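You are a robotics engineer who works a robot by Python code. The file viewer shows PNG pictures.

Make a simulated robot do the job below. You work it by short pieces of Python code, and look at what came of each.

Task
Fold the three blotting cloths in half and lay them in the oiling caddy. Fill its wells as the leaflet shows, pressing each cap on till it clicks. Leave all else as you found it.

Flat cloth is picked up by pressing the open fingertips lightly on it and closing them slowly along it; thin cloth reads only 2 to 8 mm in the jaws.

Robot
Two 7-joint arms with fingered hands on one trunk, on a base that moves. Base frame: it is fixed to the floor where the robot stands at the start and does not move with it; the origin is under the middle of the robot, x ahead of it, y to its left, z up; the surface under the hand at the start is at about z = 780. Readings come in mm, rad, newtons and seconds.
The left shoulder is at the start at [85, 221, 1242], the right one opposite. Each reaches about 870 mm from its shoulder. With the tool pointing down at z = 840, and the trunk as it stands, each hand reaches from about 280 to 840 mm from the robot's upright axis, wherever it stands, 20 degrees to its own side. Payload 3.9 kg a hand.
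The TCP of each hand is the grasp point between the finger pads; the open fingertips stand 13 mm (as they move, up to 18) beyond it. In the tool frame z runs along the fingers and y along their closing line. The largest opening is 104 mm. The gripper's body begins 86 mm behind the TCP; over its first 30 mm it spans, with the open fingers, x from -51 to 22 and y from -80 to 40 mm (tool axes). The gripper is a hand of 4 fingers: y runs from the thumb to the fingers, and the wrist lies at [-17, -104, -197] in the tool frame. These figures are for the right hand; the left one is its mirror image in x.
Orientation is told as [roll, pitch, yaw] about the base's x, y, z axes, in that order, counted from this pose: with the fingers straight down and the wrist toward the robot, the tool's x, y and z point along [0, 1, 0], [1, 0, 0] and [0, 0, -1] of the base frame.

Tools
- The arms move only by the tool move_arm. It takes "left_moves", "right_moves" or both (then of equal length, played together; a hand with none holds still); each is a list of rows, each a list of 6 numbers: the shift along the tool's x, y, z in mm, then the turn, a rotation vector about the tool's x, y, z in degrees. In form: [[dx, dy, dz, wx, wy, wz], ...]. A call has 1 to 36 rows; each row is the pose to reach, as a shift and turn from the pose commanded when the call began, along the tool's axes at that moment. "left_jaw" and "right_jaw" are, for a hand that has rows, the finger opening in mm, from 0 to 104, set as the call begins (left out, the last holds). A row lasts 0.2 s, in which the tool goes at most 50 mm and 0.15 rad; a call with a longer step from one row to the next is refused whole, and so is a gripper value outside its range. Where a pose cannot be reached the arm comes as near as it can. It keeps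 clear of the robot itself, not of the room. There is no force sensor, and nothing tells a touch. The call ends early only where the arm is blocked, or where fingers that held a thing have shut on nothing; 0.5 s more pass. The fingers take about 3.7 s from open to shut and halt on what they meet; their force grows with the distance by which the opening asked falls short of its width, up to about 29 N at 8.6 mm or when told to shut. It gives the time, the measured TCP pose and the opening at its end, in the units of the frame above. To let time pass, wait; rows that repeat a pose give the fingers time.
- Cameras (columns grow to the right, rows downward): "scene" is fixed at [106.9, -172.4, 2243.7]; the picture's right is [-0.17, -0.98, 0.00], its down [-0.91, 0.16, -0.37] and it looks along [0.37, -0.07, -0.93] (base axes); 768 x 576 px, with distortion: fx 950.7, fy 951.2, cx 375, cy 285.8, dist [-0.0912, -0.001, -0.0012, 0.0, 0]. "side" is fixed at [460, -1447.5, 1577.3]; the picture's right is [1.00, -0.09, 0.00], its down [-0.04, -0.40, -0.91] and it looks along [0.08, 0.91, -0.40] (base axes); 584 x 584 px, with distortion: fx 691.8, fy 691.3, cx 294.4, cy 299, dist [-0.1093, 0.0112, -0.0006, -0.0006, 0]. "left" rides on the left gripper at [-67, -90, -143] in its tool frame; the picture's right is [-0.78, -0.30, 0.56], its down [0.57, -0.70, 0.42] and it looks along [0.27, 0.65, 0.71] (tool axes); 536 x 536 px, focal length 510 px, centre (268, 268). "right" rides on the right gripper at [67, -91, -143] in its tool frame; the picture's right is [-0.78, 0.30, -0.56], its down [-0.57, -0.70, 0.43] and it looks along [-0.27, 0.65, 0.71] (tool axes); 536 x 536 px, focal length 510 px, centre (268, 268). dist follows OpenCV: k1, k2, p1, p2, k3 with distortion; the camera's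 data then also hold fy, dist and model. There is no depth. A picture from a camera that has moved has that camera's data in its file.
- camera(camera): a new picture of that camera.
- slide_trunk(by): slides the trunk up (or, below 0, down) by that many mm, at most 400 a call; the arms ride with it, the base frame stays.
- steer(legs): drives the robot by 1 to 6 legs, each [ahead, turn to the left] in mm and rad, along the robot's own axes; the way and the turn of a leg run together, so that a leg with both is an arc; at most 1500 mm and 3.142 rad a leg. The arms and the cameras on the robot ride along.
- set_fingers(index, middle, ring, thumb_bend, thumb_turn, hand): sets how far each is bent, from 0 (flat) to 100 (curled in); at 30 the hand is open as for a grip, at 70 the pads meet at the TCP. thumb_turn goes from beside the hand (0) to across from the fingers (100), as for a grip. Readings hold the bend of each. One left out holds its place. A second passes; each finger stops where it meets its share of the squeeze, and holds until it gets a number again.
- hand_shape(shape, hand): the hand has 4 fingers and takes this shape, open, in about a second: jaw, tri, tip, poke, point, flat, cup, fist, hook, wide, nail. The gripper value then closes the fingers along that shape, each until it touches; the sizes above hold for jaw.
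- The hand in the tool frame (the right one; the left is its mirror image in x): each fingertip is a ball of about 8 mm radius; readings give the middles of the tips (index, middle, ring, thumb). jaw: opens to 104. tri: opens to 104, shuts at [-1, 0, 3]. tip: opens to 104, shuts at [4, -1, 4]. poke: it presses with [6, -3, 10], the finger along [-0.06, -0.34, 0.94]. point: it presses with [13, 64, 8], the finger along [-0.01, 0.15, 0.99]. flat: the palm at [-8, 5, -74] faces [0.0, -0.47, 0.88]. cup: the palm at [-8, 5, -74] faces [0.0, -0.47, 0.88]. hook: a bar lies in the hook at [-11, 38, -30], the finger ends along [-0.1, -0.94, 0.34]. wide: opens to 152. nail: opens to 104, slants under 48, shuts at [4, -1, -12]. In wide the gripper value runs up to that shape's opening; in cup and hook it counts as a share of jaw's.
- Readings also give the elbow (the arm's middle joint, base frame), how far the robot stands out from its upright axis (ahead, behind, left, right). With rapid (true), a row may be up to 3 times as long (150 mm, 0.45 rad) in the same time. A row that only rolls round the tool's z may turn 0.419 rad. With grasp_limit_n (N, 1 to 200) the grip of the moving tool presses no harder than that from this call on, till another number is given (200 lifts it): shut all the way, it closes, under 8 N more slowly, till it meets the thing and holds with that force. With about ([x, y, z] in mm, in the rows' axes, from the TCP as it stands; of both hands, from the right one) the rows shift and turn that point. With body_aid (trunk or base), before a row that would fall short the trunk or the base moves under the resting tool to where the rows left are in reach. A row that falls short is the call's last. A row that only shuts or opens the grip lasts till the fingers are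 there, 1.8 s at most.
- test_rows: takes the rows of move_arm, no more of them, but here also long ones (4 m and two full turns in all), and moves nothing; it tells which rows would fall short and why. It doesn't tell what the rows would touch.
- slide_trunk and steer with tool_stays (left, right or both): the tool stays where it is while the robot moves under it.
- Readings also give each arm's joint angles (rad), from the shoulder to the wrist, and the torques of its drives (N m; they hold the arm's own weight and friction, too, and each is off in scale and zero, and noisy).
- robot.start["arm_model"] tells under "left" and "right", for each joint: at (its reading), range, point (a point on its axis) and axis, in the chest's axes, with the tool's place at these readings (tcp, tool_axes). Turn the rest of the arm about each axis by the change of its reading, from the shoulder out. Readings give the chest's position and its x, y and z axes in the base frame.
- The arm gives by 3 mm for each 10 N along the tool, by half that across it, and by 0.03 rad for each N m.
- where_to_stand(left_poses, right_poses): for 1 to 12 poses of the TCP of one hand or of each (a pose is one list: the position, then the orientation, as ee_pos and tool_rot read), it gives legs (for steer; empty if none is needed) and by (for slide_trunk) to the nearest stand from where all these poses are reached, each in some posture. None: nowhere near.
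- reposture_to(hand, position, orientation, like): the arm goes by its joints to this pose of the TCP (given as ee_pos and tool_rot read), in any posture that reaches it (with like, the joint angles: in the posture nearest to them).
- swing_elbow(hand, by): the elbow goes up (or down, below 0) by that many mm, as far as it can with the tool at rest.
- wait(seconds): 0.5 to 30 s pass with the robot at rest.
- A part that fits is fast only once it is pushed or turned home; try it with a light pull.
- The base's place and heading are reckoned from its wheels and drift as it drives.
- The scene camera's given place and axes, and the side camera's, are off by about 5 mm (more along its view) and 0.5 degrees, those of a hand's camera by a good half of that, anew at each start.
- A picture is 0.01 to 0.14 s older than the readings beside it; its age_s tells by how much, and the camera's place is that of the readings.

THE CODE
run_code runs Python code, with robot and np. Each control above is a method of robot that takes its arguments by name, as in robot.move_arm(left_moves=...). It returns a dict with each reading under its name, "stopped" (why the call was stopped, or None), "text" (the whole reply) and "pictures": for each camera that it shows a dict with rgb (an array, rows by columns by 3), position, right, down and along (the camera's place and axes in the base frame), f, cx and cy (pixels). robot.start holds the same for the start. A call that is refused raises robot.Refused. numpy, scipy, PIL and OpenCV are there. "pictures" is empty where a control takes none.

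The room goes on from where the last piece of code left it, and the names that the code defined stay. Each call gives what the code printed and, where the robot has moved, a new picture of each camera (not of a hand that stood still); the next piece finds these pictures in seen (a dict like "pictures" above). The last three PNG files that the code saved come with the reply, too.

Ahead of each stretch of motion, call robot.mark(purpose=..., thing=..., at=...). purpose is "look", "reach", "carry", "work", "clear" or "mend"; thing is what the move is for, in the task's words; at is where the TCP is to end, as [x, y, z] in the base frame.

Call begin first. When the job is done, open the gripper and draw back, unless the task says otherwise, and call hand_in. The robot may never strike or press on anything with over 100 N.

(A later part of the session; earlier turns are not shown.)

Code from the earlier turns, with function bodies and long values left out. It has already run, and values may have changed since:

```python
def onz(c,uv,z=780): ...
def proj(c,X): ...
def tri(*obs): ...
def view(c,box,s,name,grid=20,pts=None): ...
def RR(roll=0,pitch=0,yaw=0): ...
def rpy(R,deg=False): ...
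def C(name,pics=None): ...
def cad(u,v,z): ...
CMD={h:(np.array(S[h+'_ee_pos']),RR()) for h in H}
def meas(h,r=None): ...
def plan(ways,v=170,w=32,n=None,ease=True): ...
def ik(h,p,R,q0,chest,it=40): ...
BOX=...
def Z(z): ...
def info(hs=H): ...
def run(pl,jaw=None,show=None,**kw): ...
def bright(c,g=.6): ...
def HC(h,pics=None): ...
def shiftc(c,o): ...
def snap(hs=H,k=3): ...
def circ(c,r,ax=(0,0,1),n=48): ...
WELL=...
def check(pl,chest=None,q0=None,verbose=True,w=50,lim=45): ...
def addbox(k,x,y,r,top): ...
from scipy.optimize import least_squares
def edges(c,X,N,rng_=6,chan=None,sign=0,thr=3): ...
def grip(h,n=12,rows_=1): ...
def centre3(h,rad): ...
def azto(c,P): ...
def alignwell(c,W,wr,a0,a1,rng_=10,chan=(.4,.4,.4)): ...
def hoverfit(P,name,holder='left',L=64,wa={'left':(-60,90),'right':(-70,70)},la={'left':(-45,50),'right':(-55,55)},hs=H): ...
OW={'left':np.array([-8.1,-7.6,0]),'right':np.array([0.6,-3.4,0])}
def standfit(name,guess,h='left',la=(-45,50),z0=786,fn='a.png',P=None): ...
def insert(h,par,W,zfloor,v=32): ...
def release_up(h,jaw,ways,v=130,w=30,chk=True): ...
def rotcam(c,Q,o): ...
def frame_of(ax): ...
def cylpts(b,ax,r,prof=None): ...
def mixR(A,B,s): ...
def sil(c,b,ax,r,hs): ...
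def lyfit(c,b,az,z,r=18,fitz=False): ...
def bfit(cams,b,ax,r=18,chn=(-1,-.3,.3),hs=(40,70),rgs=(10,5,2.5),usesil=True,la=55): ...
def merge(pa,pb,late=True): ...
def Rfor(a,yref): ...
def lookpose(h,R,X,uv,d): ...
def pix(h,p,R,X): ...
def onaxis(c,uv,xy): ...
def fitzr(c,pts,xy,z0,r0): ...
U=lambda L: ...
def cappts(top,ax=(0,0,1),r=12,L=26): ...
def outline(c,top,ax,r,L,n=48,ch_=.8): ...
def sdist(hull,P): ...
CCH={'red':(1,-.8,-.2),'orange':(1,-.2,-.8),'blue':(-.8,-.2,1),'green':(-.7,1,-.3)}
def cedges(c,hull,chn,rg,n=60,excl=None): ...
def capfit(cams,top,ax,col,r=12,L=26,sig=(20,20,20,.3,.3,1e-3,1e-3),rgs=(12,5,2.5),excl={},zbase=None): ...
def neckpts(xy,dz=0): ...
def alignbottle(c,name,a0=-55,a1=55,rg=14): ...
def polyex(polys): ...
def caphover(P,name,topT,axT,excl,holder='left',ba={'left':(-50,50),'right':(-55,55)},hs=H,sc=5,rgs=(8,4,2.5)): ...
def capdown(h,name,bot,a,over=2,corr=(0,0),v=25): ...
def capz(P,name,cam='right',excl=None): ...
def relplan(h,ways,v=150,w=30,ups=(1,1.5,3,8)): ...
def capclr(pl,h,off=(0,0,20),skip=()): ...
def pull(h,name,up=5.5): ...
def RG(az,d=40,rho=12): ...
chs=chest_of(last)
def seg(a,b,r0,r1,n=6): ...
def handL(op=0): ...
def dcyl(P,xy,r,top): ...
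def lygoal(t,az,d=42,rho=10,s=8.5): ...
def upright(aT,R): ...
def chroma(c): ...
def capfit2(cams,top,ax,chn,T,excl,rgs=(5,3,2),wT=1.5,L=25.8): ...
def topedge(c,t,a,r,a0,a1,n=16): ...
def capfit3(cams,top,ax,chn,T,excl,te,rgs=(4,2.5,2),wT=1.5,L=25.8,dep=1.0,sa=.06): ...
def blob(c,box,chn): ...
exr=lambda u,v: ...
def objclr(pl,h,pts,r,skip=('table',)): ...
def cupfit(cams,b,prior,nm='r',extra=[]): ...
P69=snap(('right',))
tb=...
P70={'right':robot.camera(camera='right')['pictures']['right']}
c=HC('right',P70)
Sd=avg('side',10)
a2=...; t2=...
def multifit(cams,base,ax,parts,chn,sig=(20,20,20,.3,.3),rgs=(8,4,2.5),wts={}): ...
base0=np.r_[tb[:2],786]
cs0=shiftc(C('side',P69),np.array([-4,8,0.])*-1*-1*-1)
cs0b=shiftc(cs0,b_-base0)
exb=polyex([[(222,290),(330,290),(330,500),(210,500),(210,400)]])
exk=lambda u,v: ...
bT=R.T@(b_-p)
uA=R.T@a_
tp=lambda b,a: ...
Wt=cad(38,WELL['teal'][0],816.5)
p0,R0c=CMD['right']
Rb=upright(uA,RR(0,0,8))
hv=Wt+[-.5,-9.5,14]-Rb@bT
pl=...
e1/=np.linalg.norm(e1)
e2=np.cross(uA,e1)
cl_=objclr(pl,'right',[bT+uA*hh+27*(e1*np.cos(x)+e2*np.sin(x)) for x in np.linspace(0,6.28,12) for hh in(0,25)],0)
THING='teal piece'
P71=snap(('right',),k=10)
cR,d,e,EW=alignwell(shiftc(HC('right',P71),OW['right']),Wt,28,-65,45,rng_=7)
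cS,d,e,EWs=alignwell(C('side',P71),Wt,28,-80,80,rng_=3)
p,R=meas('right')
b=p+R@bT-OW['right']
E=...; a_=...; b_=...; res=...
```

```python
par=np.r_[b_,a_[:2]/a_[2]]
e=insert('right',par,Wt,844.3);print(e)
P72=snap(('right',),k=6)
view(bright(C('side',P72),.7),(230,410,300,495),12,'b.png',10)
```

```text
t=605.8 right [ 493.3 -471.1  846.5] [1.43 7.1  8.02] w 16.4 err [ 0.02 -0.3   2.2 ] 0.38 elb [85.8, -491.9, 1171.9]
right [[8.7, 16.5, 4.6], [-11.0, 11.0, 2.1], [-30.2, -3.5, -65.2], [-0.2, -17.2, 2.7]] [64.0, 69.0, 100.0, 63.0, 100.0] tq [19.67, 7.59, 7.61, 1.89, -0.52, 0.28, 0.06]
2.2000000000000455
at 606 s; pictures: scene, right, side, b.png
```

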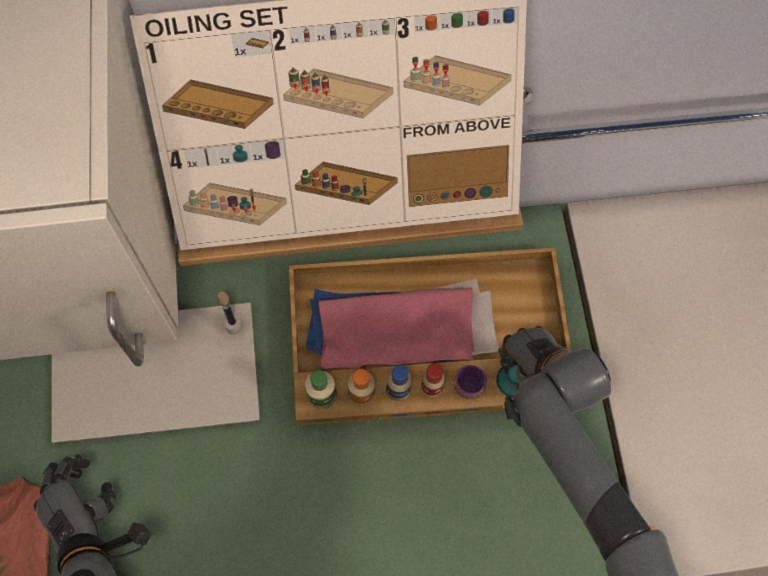

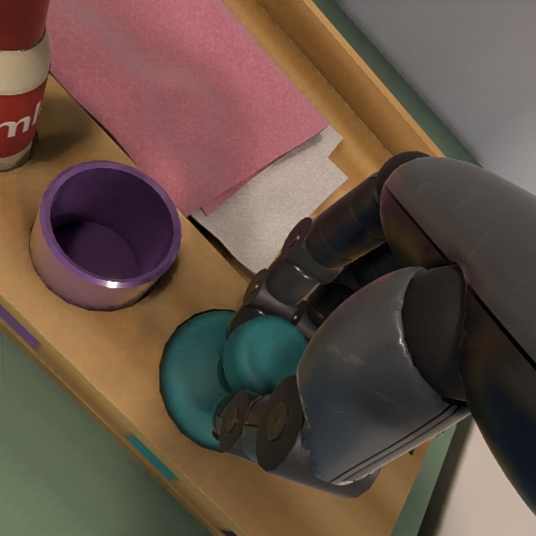

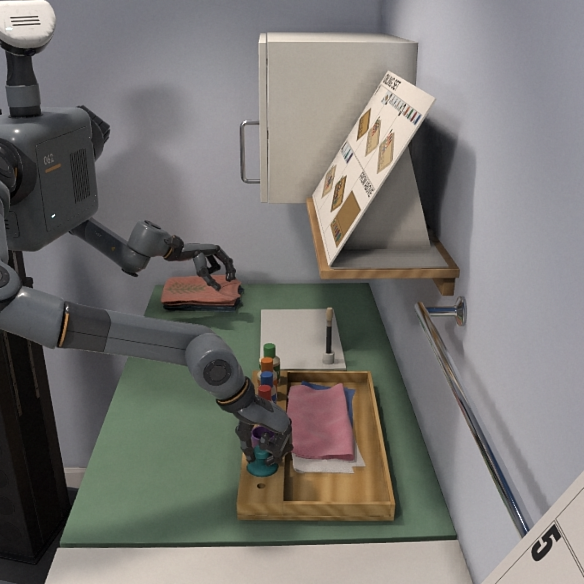

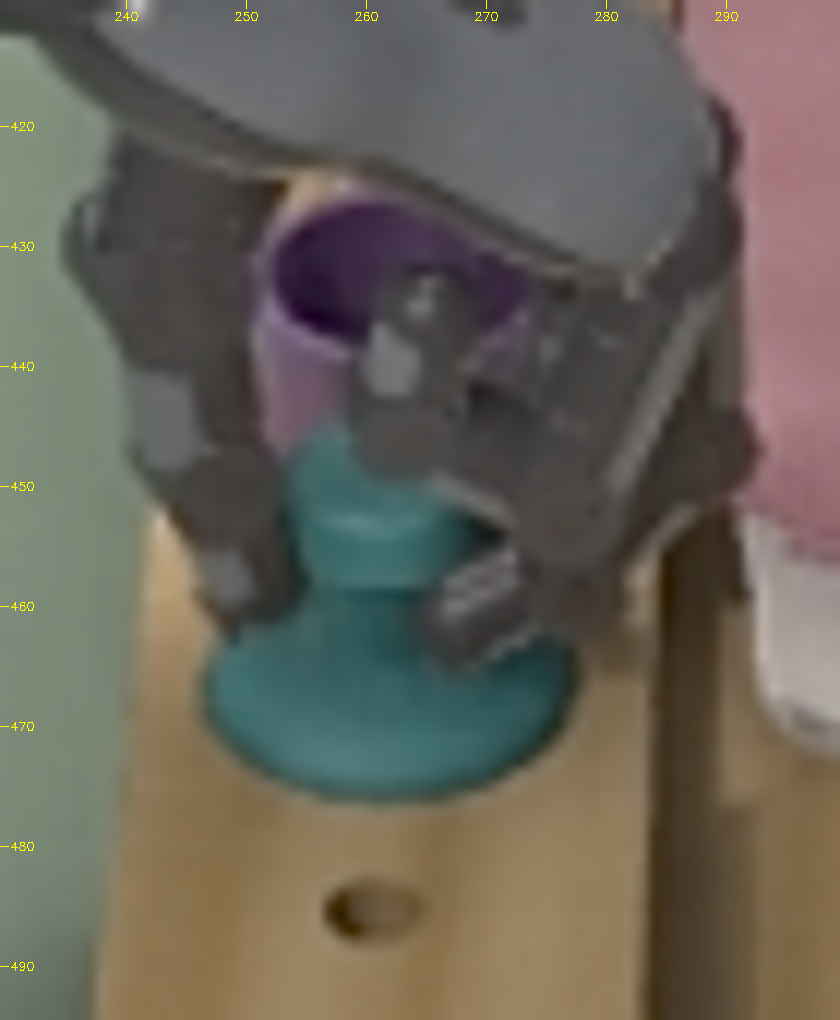

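```python
c69=HC('right',P69);c70=HC('right',P70);cd=C('side',P72);cs=C('scene',P72)
view(bright(c70,.7),(350,440,536,536),5,'a.png',20);view(bright(c69,.7),(300,440,536,536),4,'b.png',20)
for nm,uvs,uvd in[('top',(223.5,295),(329,307.5)),('holder top',(232.5,323.5),(328,352))]:
    print(nm,tri((cs,uvs),(cd,uvd)))
xy=np.array([669,-42.])
for nm,v in[('top',307.5),('ferrule top',320.3),('handle top',326.3),('holder top',352),('holder base',361)]: print(nm,onaxis(cd,(328.5,v),xy)[0].round(1))
print(onz(c70,(425,497),809))
for pt in(0,-5,-10):
  for yw in(5,15,25):
    Rr=RR(0,pt,yw);g=np.array([672,-50,872.])
    q=ik('right',g,Rr,[0.9,0.1,-1.2,1.1,0.4,-0.9,0.6],chs,80)[0]
    print(pt,yw,end=' ');check({'right':[(g,Rr),(g+Z(15),Rr),(g+Z(32),Rr)]},q0={'right':q},w=12,lim=60)
```

```text
top (array([668.89, -39.98, 927.19]), [0.3, 0.3])
holder top (array([668.45, -36.92, 810.99]), [2.0, 2.0])
top [667.8 -41.8 928.2]
ferrule top [668.6 -41.9 896.2]
handle top [669.  -42.  881.1]
holder top [670.7 -42.3 814.6]
holder base [671.3 -42.4 790.8]
[671.36 -48.18 809.  ]
0 5 right N 3 ikerr 0.1 jm 0.35 q [1.0, -0.0, -1.05, 0.92, 0.42, -0.95, 0.8] elb [ 262. -239. 1135.] ezmax 1135 {'cabinet': (45, 2, 17), 'shelf': (25, 2, 16), 'brush': (-7, 0, 11)}
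arm-arm (169, 0)
0 15 right N 3 ikerr 0.1 jm 0.39 q [1.02, 0.04, -1.07, 0.94, 0.58, -0.88, 0.59] elb [ 265. -251. 1141.] ezmax 1141 {'cabinet': (50, 2, 18), 'shelf': (22, 2, 16), 'brush': (-7, 0, 11)}
arm-arm (183, 0)
0 25 right N 3 ikerr 0.1 jm 0.42 q [1.06, 0.07, -1.09, 0.93, 0.77, -0.82, 0.35] elb [ 270. -259. 1150.] ezmax 1150 {'cabinet': (51, 2, 18), 'shelf': (19, 2, 16), 'brush': (-6, 0, 11)}
arm-arm (199, 0)
-5 5 right N 3 ikerr 0.1 jm 0.39 q [0.94, 0.03, -1.06, 1.0, 0.3, -0.9, 0.88] elb [ 252. -251. 1121.] ezmax 1121 {'cabinet': (53, 2, 16), 'shelf': (42, 2, 16), 'brush': (-7, 0, 11)}
arm-arm (164, 0)
-5 15 right N 3 ikerr 0.1 jm 0.44 q [0.96, 0.08, -1.08, 1.03, 0.46, -0.82, 0.66] elb [ 254. -265. 1126.] ezmax 1126 {'shelf': (38, 2, 16), 'brush': (-8, 0, 11)}
arm-arm (181, 0)
-5 25 right N 3 ikerr 0.1 jm 0.47 q [0.99, 0.12, -1.1, 1.03, 0.67, -0.74, 0.42] elb [ 260. -276. 1137.] ezmax 1137 {'shelf': (34, 2, 16), 'brush': (-6, 0, 11)}
arm-arm (197, 0)
-10 5 right N 3 ikerr 0.1 jm 0.42 q [0.88, 0.06, -1.08, 1.05, 0.16, -0.85, 0.96] elb [ 241. -260. 1108.] ezmax 1108 {'brush': (-7, 0, 11)}
arm-arm (158, 2)
-10 15 right N 3 ikerr 0.1 jm 0.47 q [0.9, 0.12, -1.09, 1.09, 0.33, -0.75, 0.74] elb [ 243. -276. 1114.] ezmax 1114 {'shelf': (56, 2, 16), 'brush': (-8, 0, 11)}
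arm-arm (175, 1)
-10 25 right N 3 ikerr 0.1 jm 0.52 q [0.94, 0.16, -1.11, 1.09, 0.57, -0.66, 0.49] elb [ 249. -288. 1125.] ezmax 1125 {'shelf': (50, 2, 16), 'brush': (-6, 0, 11)}
arm-arm (193, 1)
at 606 s; pictures: a.png, b.png
```

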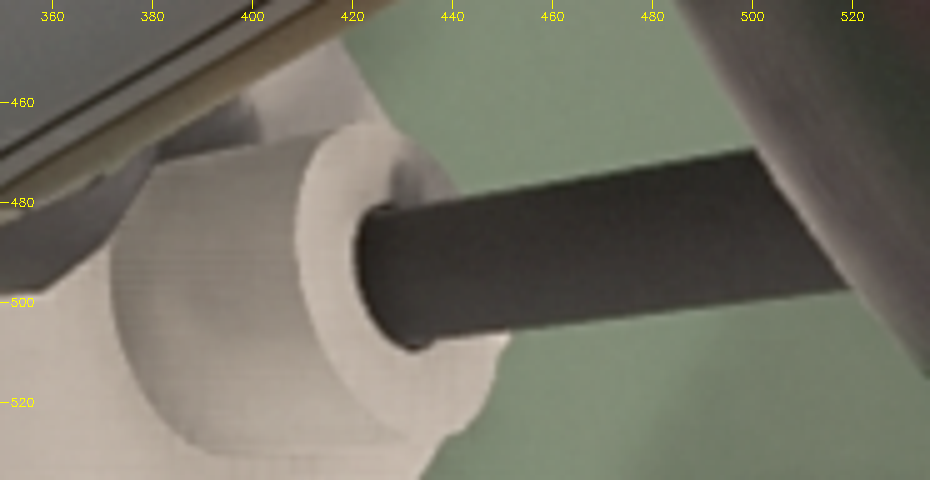

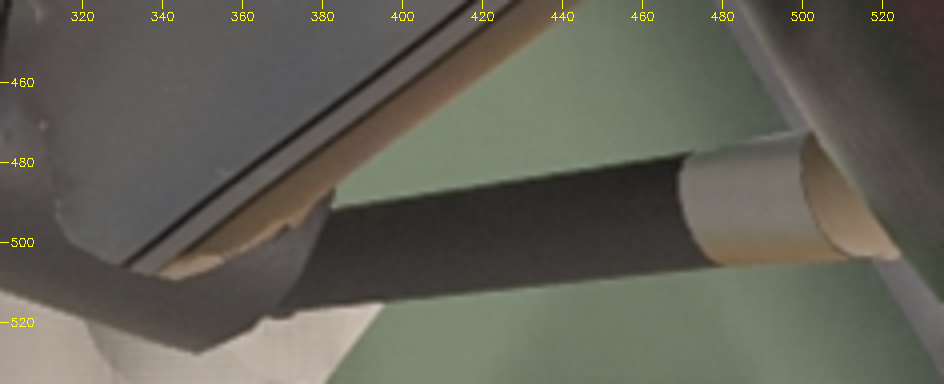

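```python
addbox('w_teal',*Wt[:2],14,856)
BOX.pop('brush');addbox('brush',673.5,-40,8,930)
p0,R0c=CMD['right'];Rr=RR(0,-3,12);gBr=np.array([672,-48,877.]);preBr=gBr-Rr[:,0]*58
pl=relplan('right',[(p0+[0,0,42],R0c),(np.array([590,-420,900.]),mixR(R0c,Rr,.6)),(np.array([670,-230,885.]),Rr),(preBr,Rr)],v=170,w=30,ups=(1.5,2,2.5,4,10))
check(pl,w=46)
robot.mark(purpose='reach',thing='brush',at=[float(x) for x in gBr])
r=run(pl,jaw=46)
P73=snap(('right',),k=8);c=HC('right',P73);info(['right'])
view(bright(c,.7),(0,150,300,536),2.8,'a.png',20,proj(c,np.vstack([circ((672,-48,z),r,n=16) for z,r in((786,13),(810.5,13),(881,5.7),(896,5.7),(928,5))])))
view(bright(C('side',P73),.7),(225,335,305,500),6,'b.png',10)
```

```text
right N 19 ikerr 0.3 jm 0.54 q [0.99, 0.14, -1.14, 0.92, 0.58, -0.74, 0.65] elb [ 259. -279. 1136.] ezmax 1191 {'shelf': (44, 12, 16), 'caddy': (12, 0, 10), 'w_cup': (26, 0, 9), 'w_teal': (3, 0, 9), 'brush': (35, 18, 6)}
arm-arm (224, 18)
t=610.2 right [ 683.3 -105.1  877.9] [ 0.   -3.04 11.92] w 46.5 err [-0.76 -0.37  0.9 ] 0.09 elb [258.9, -281.0, 1134.9]
right [[10.6, 30.8, 4.1], [-10.9, 30.4, 4.0], [-29.5, -7.4, -53.7], [0.1, -32.2, 2.0]] [52.0, 53.0, 95.0, 50.0, 100.0] tq [25.8, 0.93, 6.68, 4.88, -0.77, 0.51, 0.1]
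at 610 s; pictures: scene, right, side, a.png, b.png
```

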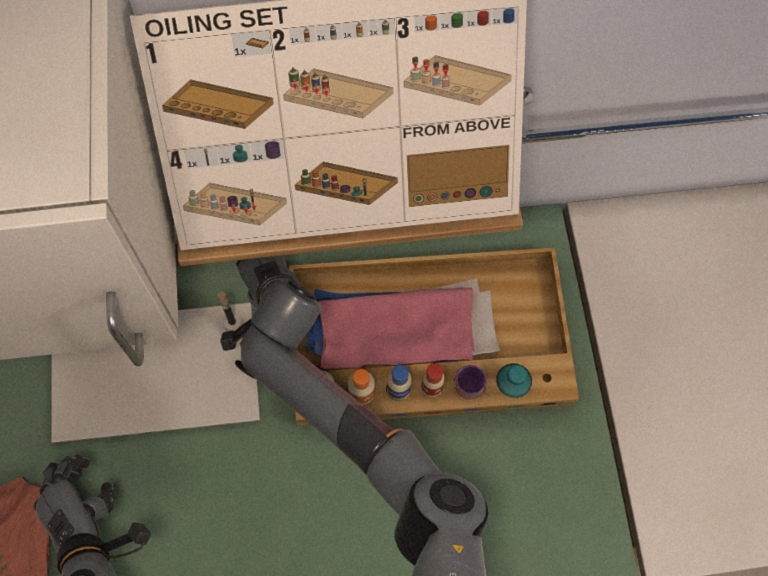

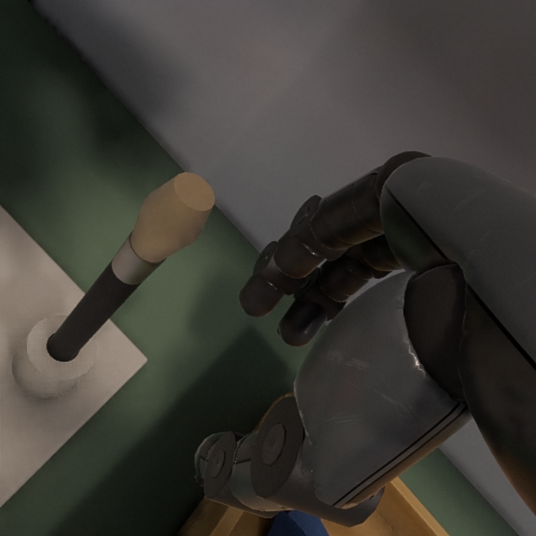

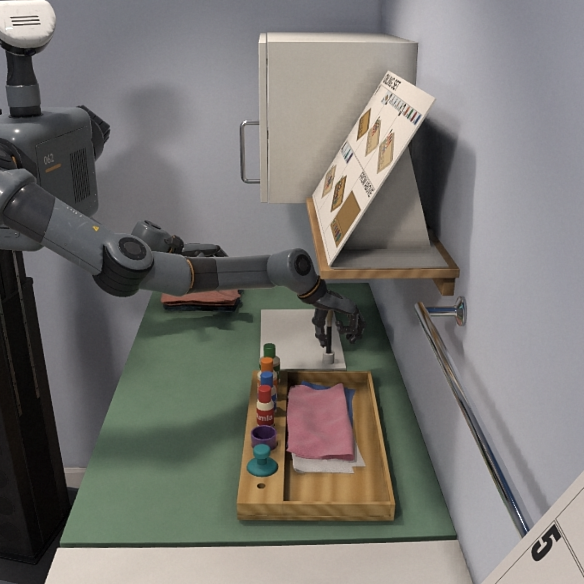

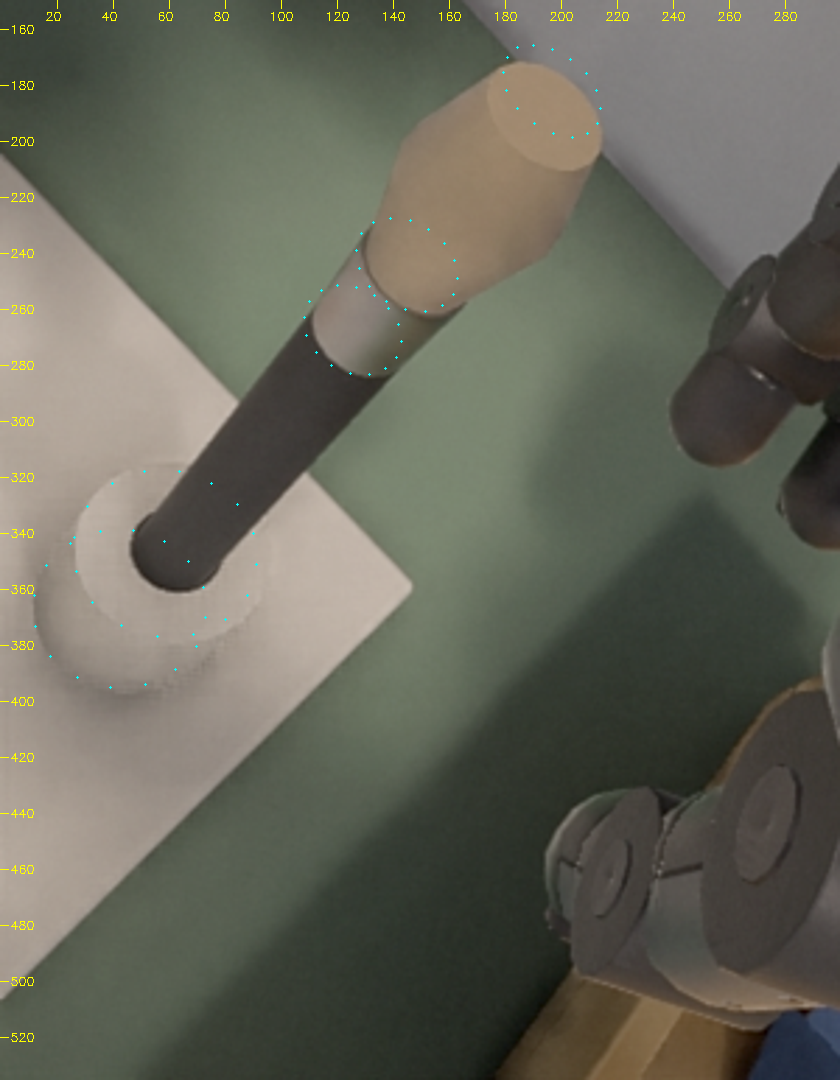

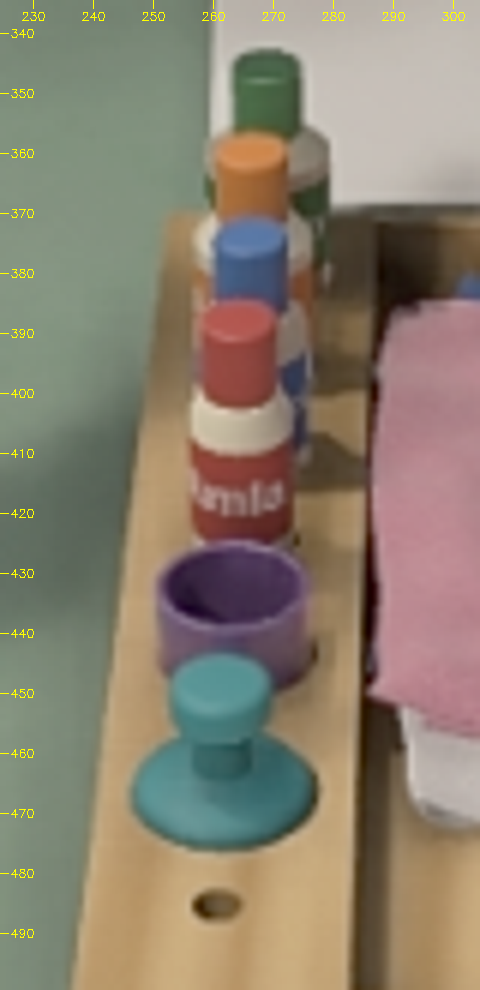

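```python
def rodfit(cams,P0,ax,r,segs,sig=(5,5,.1,.1),rgs=(5,3,2)):
    """axis through P0 (z fixed); segs: (cam,h0,h1,sides) silhouettes of a dark rod"""
    ax0=np.array(ax,float)/ax[2];x=np.r_[P0[:2],ax0[:2]];x0=x.copy()
    def geo(x,dr=0):
        a=np.r_[x[2:],1];a/=np.linalg.norm(a);b=np.r_[x[:2],P0[2]]
        return [(cams[k],sil(cams[k],b,a,r+dr,np.linspace(h0,h1,16))[0][s]) for k,h0,h1,ss in segs for s in ss]
    for rg in rgs:
        obs=[]
        for (c,X),(_,N) in zip(geo(x),geo(x,1)):
            E=edges(c,X,N,rg,(.33,.33,.33));uv=proj(c,X);t=np.gradient(uv,axis=0);t/=np.linalg.norm(t,axis=1)[:,None];obs.append((E[:,:2],np.c_[t[:,1],-t[:,0]]))
        f=lambda x:np.r_[np.concatenate([((proj(c,X)-E)*n).sum(1) for (c,X),(E,n) in zip(geo(x),obs)]),(x-x0)/np.array(sig)]
        x=least_squares(f,x,loss='soft_l1',f_scale=.4,x_scale=[1,1,.02,.02]).x
    a=np.r_[x[2:],1];a/=np.linalg.norm(a);ks=[k for k,h0,h1,ss in segs for s in ss]
    return np.r_[x[:2],P0[2]],a,np.median(f(x)[:-4].reshape(-1,16),1).round(2),{k:np.vstack([o[0] for o,kk in zip(obs,ks) if kk==k]) for k in cams}
for rr in(5.5,5.75):
    Pb,ab,res,E=rodfit({'r':c,'a':c69,'b':c70},np.array([672,-48,873.]),(0,0,1),rr,[('r',-52,2,(0,1)),('a',-35,2,(0,1)),('b',-55,-25,(0,1))]);print(rr,Pb,np.degrees(ab[:2]),res)
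Pb,ab,res,E=rodfit({'r':c},np.array([672,-48,873.]),(0,0,1),5.5,[('r',-52,2,(0,1))],sig=(1,1,.01,.01));print(Pb,np.degrees(ab[:2]),res)
```

```text
5.5 [671.81 -48.88 873.  ] [-1.73 -0.31] [ 1.45 -0.52  1.24 -0.63  0.36 -1.4 ]
5.75 [672.11 -48.99 873.  ] [-1.75 -0.27] [ 0.5  -0.25  0.75 -0.    0.   -0.87]
[666.74 -49.61 873.  ] [ 0.12 -0.01] [ 0.03 -0.03]
at 610 s; pictures: none, as the robot has not moved
```

```python
Pb=np.array([671.8,-49.0,873.]);pm,Rm=meas('right')
g=Pb-Rr@[-1.5,-.5,3.8]+(CMD['right'][0]-pm)*.5
robot.mark(purpose='reach',thing='brush',at=[float(x) for x in g])
pl=plan({'right':[(g-Rr[:,0]*25,Rr),(g,Rr)]},v=70,w=20)
run(pl,jaw=38)
r=grip('right',8);print(centre3('right',6))
P74=snap(('right',),k=8);c=HC('right',P74)
view(bright(c,.7),(100,260,360,480),4,'a.png',20)
view(bright(C('side',P74),.6),(300,290,360,375),11,'b.png',10)
```

```text
t=612.1 right [672.  -47.7 876.6] [ 0.   -3.04 11.92] w 36.6 err [-0.16 -0.41  0.23] 0.09 elb [259.1, -250.1, 1131.1]
t=614.2 right [672.  -47.6 876.5] [ 0.   -3.04 11.92] w 4.7 err [-0.16 -0.31  0.13] 0.09 elb [259.1, -250.1, 1131.1]
right [[8.0, 10.5, 3.6], [-10.9, 5.5, 3.0], [-30.5, -6.4, -59.0], [-0.1, -10.2, 2.2]] [68.0, 71.0, 98.0, 68.0, 100.0] tq [24.85, -0.51, 6.21, 5.12, -0.84, 0.38, 0.13]
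[ 0.2  1.6 11.8]
at 614 s; pictures: scene, right, side, a.png, b.png
```

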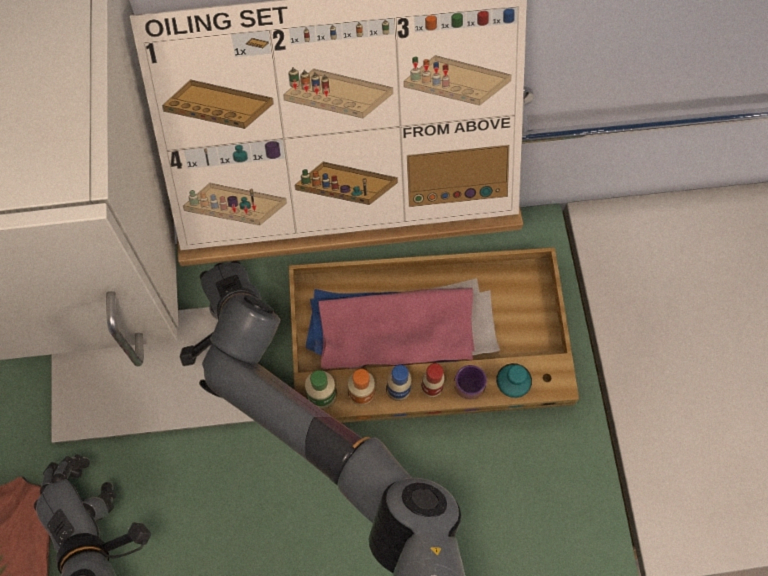

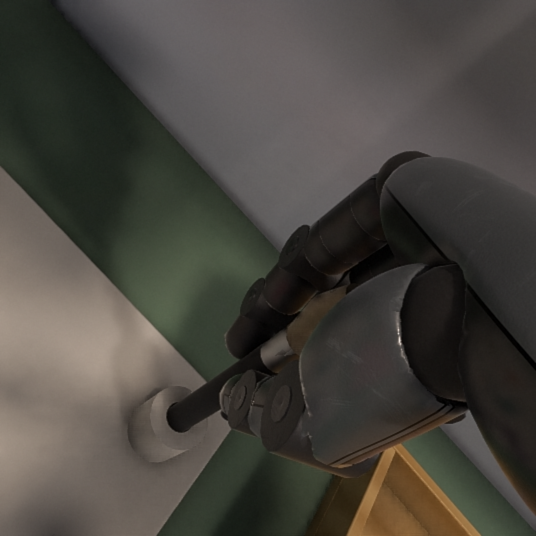

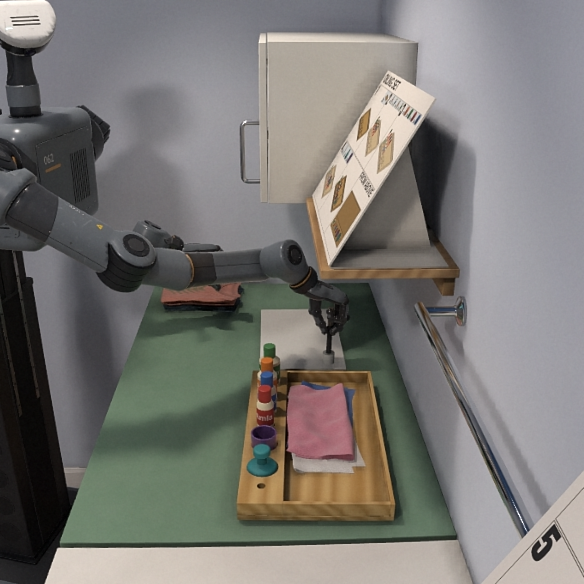

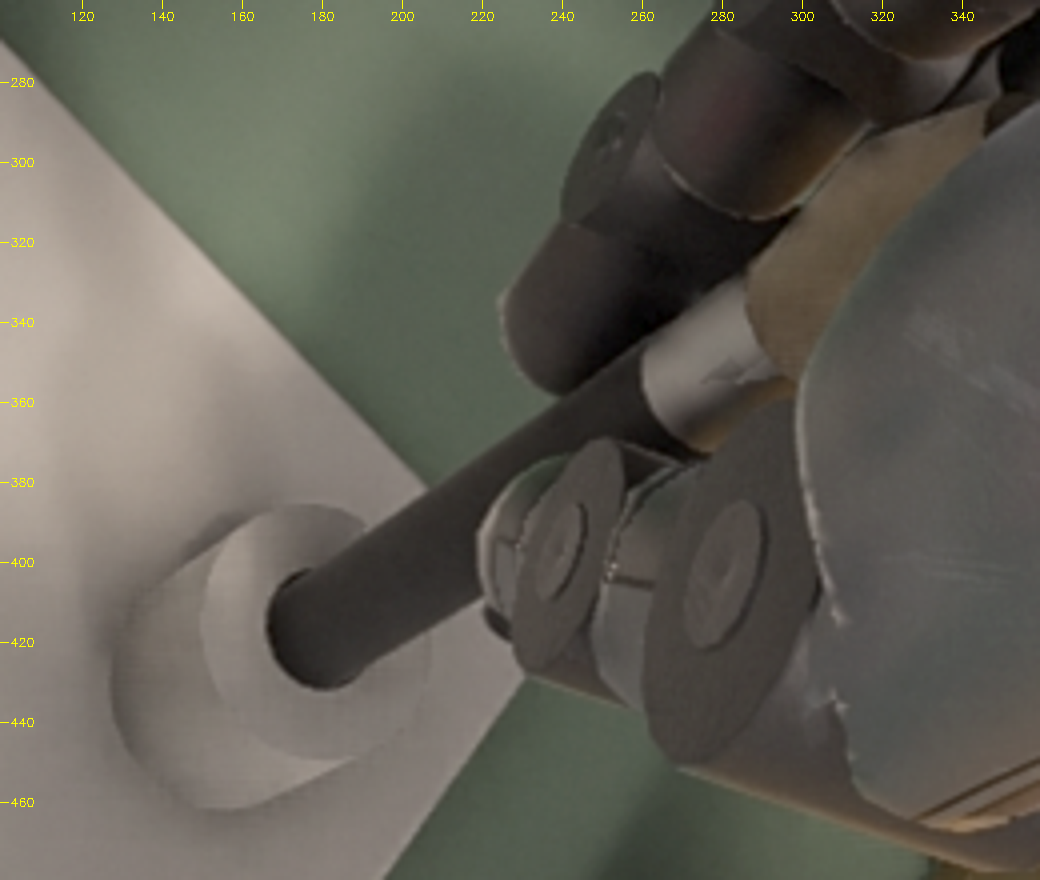

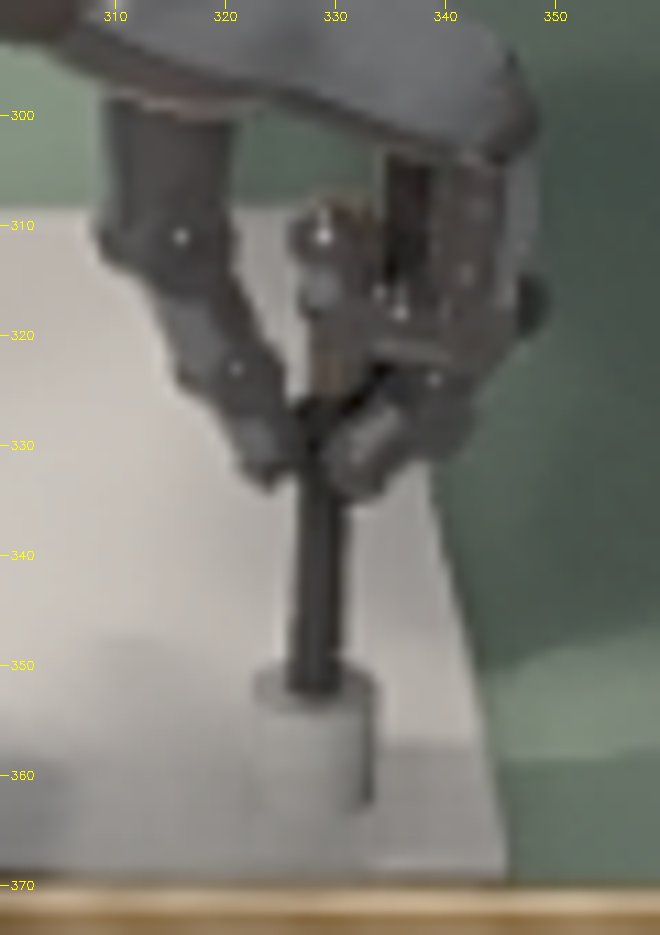

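```python
BOX.pop('brush');THING='brush'
p0,R0c=CMD['right']
robot.mark(purpose='carry',thing=THING,at=[float(x) for x in p0+Z(32)])
pl=plan({'right':[(p0+[-.3,0,32],R0c)]},v=35,w=10);check(pl,w=10)
r=run(pl);info(['right'])
P75=snap(('right',),k=8);c=HC('right',P75)
view(bright(c,.7),(80,300,340,520),4,'a.png',20)
view(bright(C('side',P75),.6),(300,290,360,375),11,'b.png',10)
```

```text
right N 7 ikerr 0.0 jm 0.44 q [1.0, 0.08, -1.13, 1.01, 0.49, -0.86, 0.75] elb [ 263. -263. 1137.] ezmax 1137 {'shelf': (29, 6, 16)}
arm-arm (178, 0)
t=615.9 right [671.6 -47.5 908.9] [ 0.   -3.04 11.92] w 4.3 err [-0.26 -0.21  0.53] 0.09 elb [264.1, -266.0, 1139.0]
right [[8.0, 10.5, 3.6], [-10.9, 5.5, 3.0], [-30.4, -4.8, -63.1], [-0.1, -10.2, 2.2]] [68.0, 71.0, 100.0, 68.0, 100.0] tq [26.21, 0.08, 6.74, 4.84, -0.77, 0.36, 0.06]
at 616 s; pictures: scene, right, side, a.png, b.png
```

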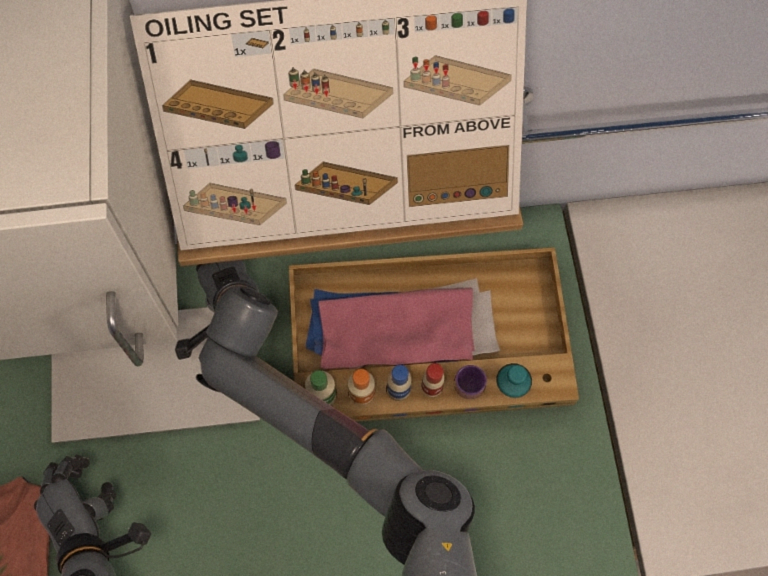

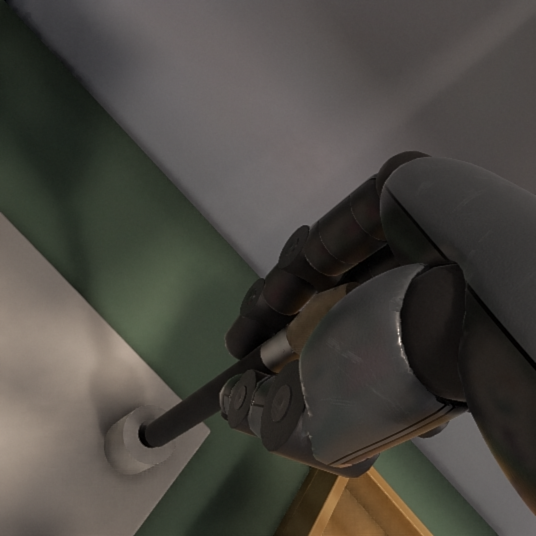

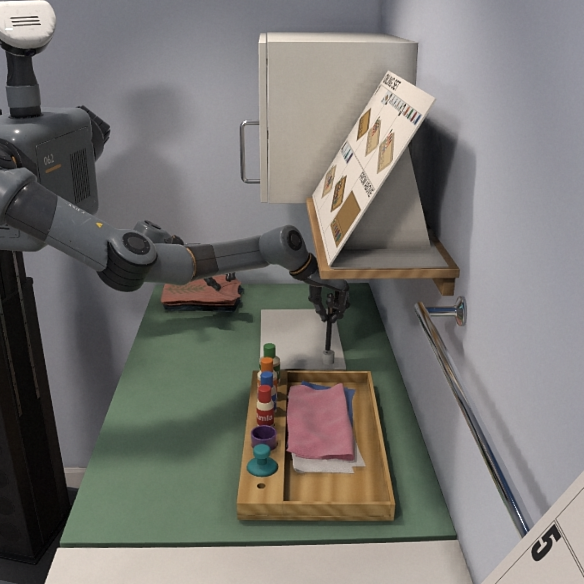

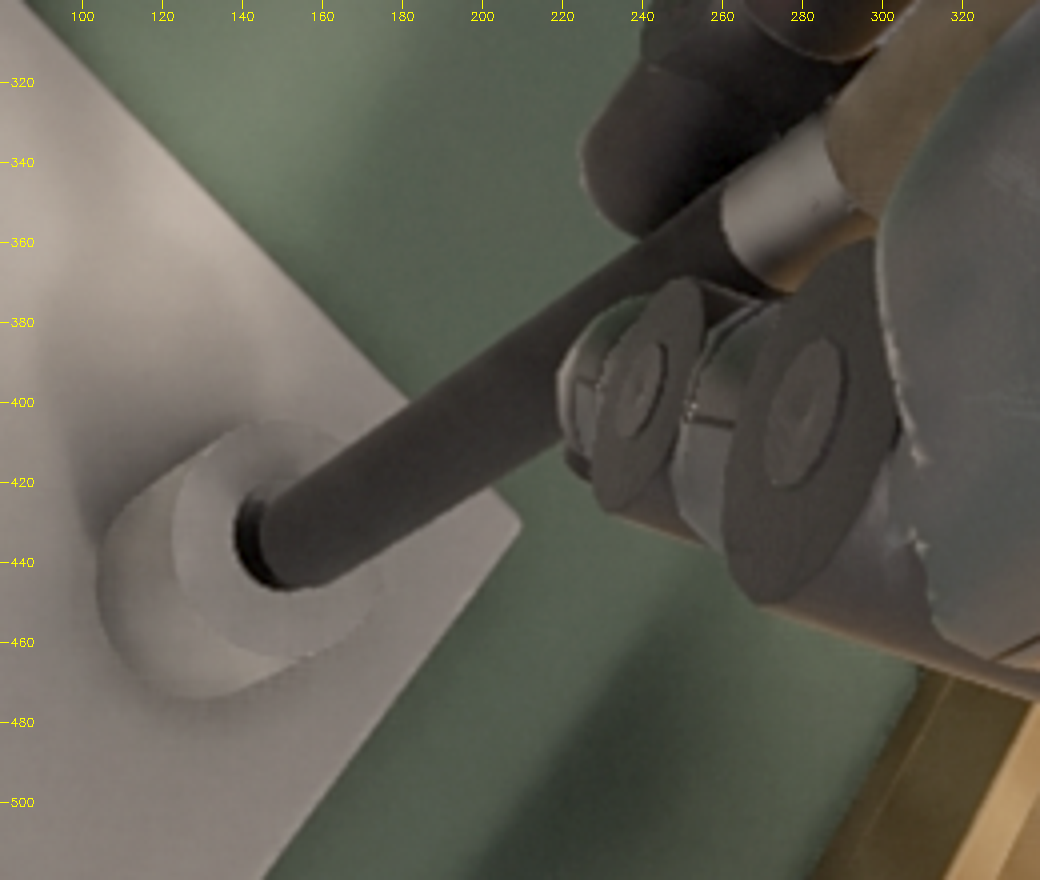

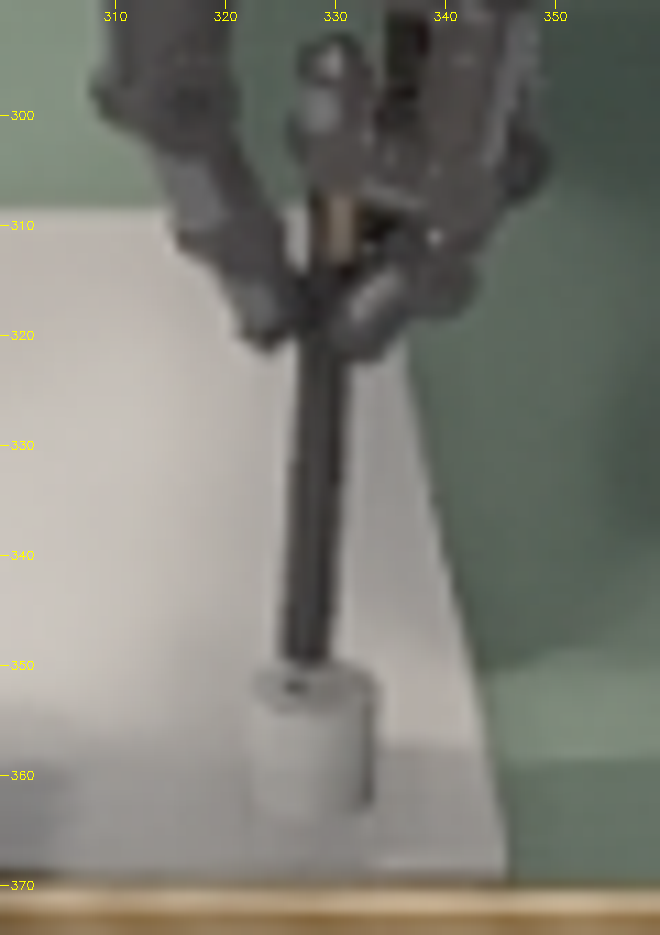

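```python
cd=C('side',P75)
hR=onz(c,(150.3,433.8),810.5);hS=onz(cd,(328.2,352),810.5);print(hR,hS)
cS=shiftc(cd,hS-hR)
X,e=tri((c,(156.3,432.5)),(cS,(327.2,348.7)));print(X,e)
Pb,ab,res,E=rodfit({'r':c,'s':cS},X,(0.02,0,1),5.9,[('r',6,45,(0,1)),('s',5,60,(0,1))],sig=(3,3,.05,.05),rgs=(3,2.5,2));print(Pb,np.degrees(ab[:2]),res)
p,R=meas('right');bT=R.T@(Pb-p);uA=R.T@ab;print(bT,uA,bT+uA*(bT[2]-3))
Wr=cad(38,WELL['brush'][0],816.5)
p0,R0c=CMD['right'];Rb=upright(uA,RR(0,-3,0));hv=Wr+[-1.5,-9.5,9]-Rb@bT;print(hv,rpy(Rb,True))
pl=plan({'right':[(np.array([640,-85,928.]),R0c),(np.array([600,-250,935.]),mixR(R0c,Rb,.4)),(np.array([578,-440,938.]),mixR(R0c,Rb,.8)),(hv+[30,-4,18],Rb),(hv+[3,0,8],Rb),(hv,Rb)]},v=160,w=30)
check(pl,w=10)
cl_=objclr(pl,'right',[bT+uA*hh for hh in(0,20,40,60,80)],6);print(cl_)
```

```text
[673.24 -48.65 810.5 ] [671.16 -34.54 810.5 ]
[670.96 -48.81 819.58] [0.4, 0.4]
[670.92 -49.21 819.58] [2.25 1.26] [0.   0.02 0.   0.01]
[-1.54 -5.75 89.14] [ 0.01  0.1  -1.  ] [-0.38  2.5   3.4 ]
[ 487.59 -521.43  914.79] [ 0.77 -5.5  -0.06]
right N 20 ikerr 0.3 jm 0.54 q [0.43, 1.25, -0.79, 1.69, 1.03, -0.54, 0.33] elb [  28. -512. 1200.] ezmax 1203 {'shelf': (29, 0, 16)}
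arm-arm (180, 0)
[(2, 'caddy'), (33, 'w_teal'), (56, 'w_cup'), (61, 'w_bl'), (61, 'w_or'), (62, 'w_gr')]
at 616 s; pictures: none, as the robot has not moved
```

```python
robot.mark(purpose='carry',thing=THING,at=[float(x) for x in hv-Z(34)])
r=run(pl);info(['right'])
P76=snap(('right',),k=12);c=HC('right',P76)
view(bright(c,.7),(80,300,340,520),4,'a.png',20)
view(bright(C('side',P76),.7),(235,420,295,500),13,'b.png',10)
```

```text
t=620.4 right [ 487.8 -521.6  914.2] [ 0.63 -5.73 -0.  ] w 2.5 err [ 0.21 -0.17 -0.59] 0.28 elb [27.0, -512.0, 1199.0]
right [[8.0, 10.5, 3.6], [-10.9, 5.8, 3.8], [-30.2, -3.9, -63.8], [0.2, -10.2, 2.3]] [68.0, 70.0, 100.0, 69.0, 100.0] tq [18.94, 9.65, 9.82, 1.98, -0.59, 0.49, 0.12]
at 620 s; pictures: scene, right, side, a.png, b.png
```

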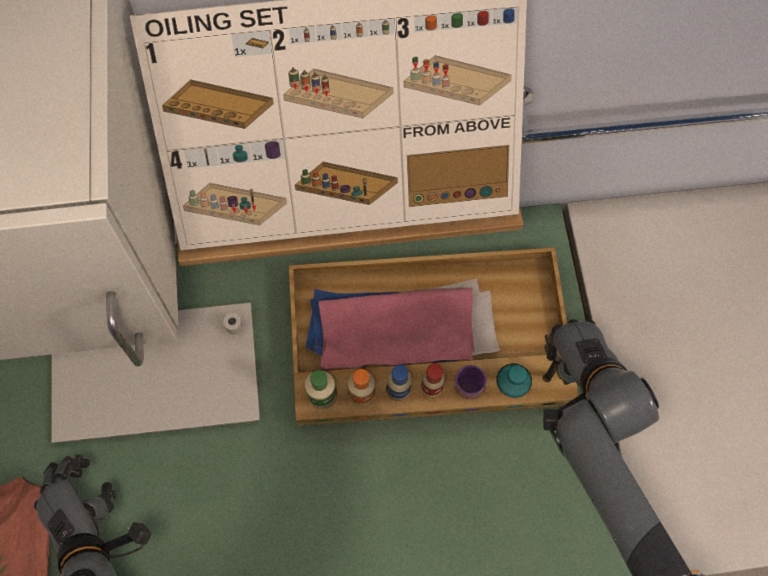

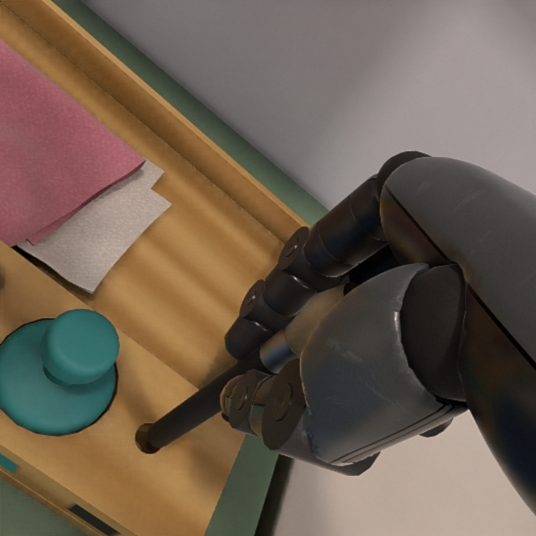

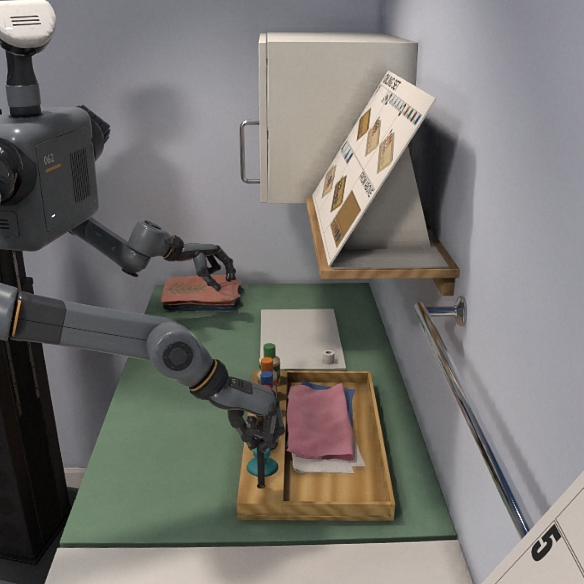

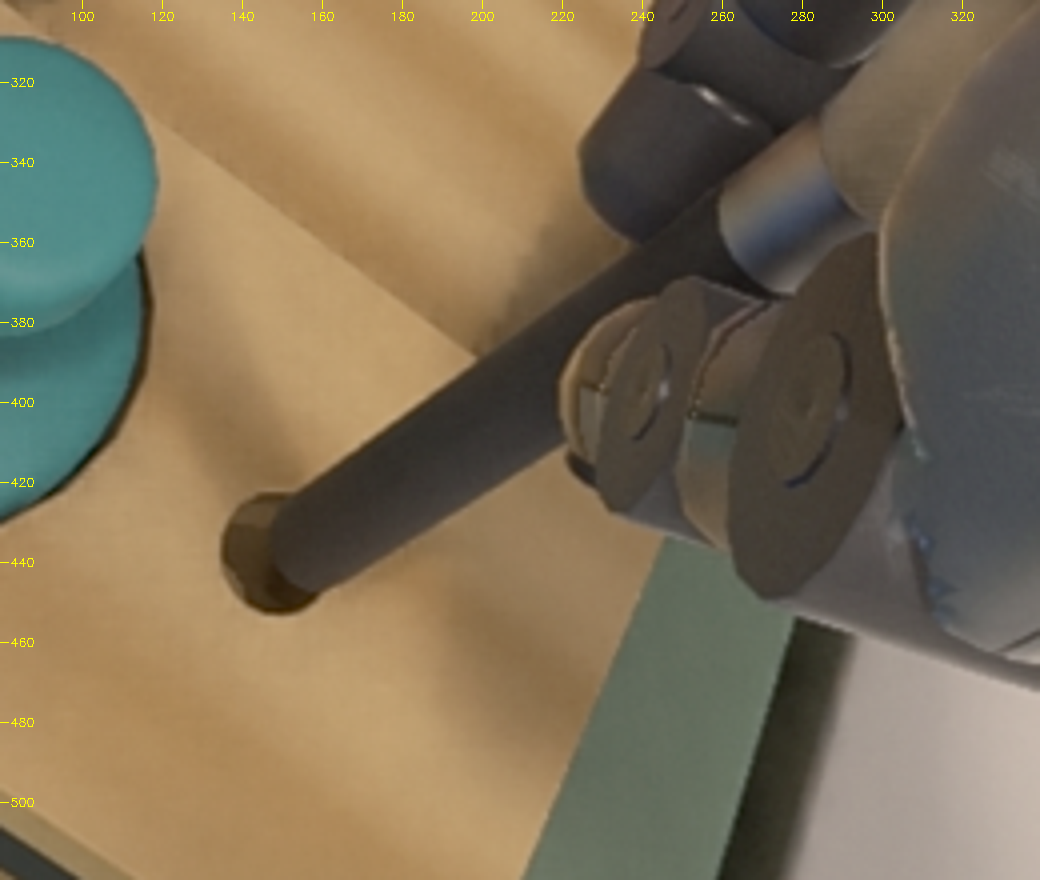

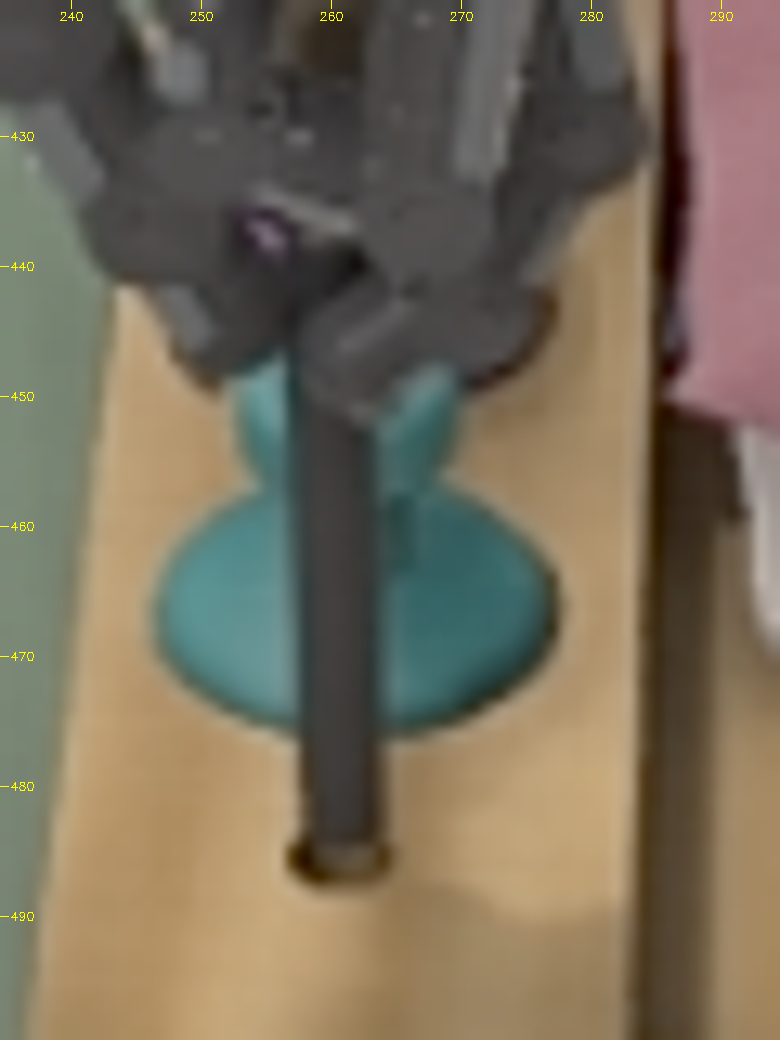

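```python
cR,d,e,EW=alignwell(shiftc(c,OW['right']),Wr,7,-110,100,rng_=6);OW['right']=OW['right']+d;print(OW['right'],e)
cS,d,e,EWs=alignwell(C('side',P76),Wr,7,-100,100,rng_=2.5);print(d,e)
p,R=meas('right');b=p+R@bT-OW['right'];print('by grasp',b-Wr)
Pb,ab,res,E=rodfit({'r':cR,'s':cS},b,(0,0,1),5.9,[('r',10,45,(0,1)),('s',3,55,(0,1))],sig=(3,3,.05,.05),rgs=(4,2.5,2));print('fit',Pb-Wr,np.degrees(ab[:2]),res)
view(bright(cR,.7),(120,370,240,470),8,'a.png',20,np.vstack([E['r'],EW,proj(cR,circ(Pb,5.9,ab,24))]))
view(bright(cS,.7),(245,450,280,495),22,'b.png',10,np.vstack([E['s'],EWs,proj(cS,circ(Pb,5.9,ab,16))]))
```

```text
[-0.68 -9.99  0.  ] 0.09640062288942985
[-0.25  1.39  0.  ] 0.028826379382553835
by grasp [-0.24  0.1   8.42]
fit [ 0.52 -1.69  8.42] [-0.6   0.96] [ 0.01  0.02 -0.22  0.27]
at 620 s; pictures: a.png, b.png
```

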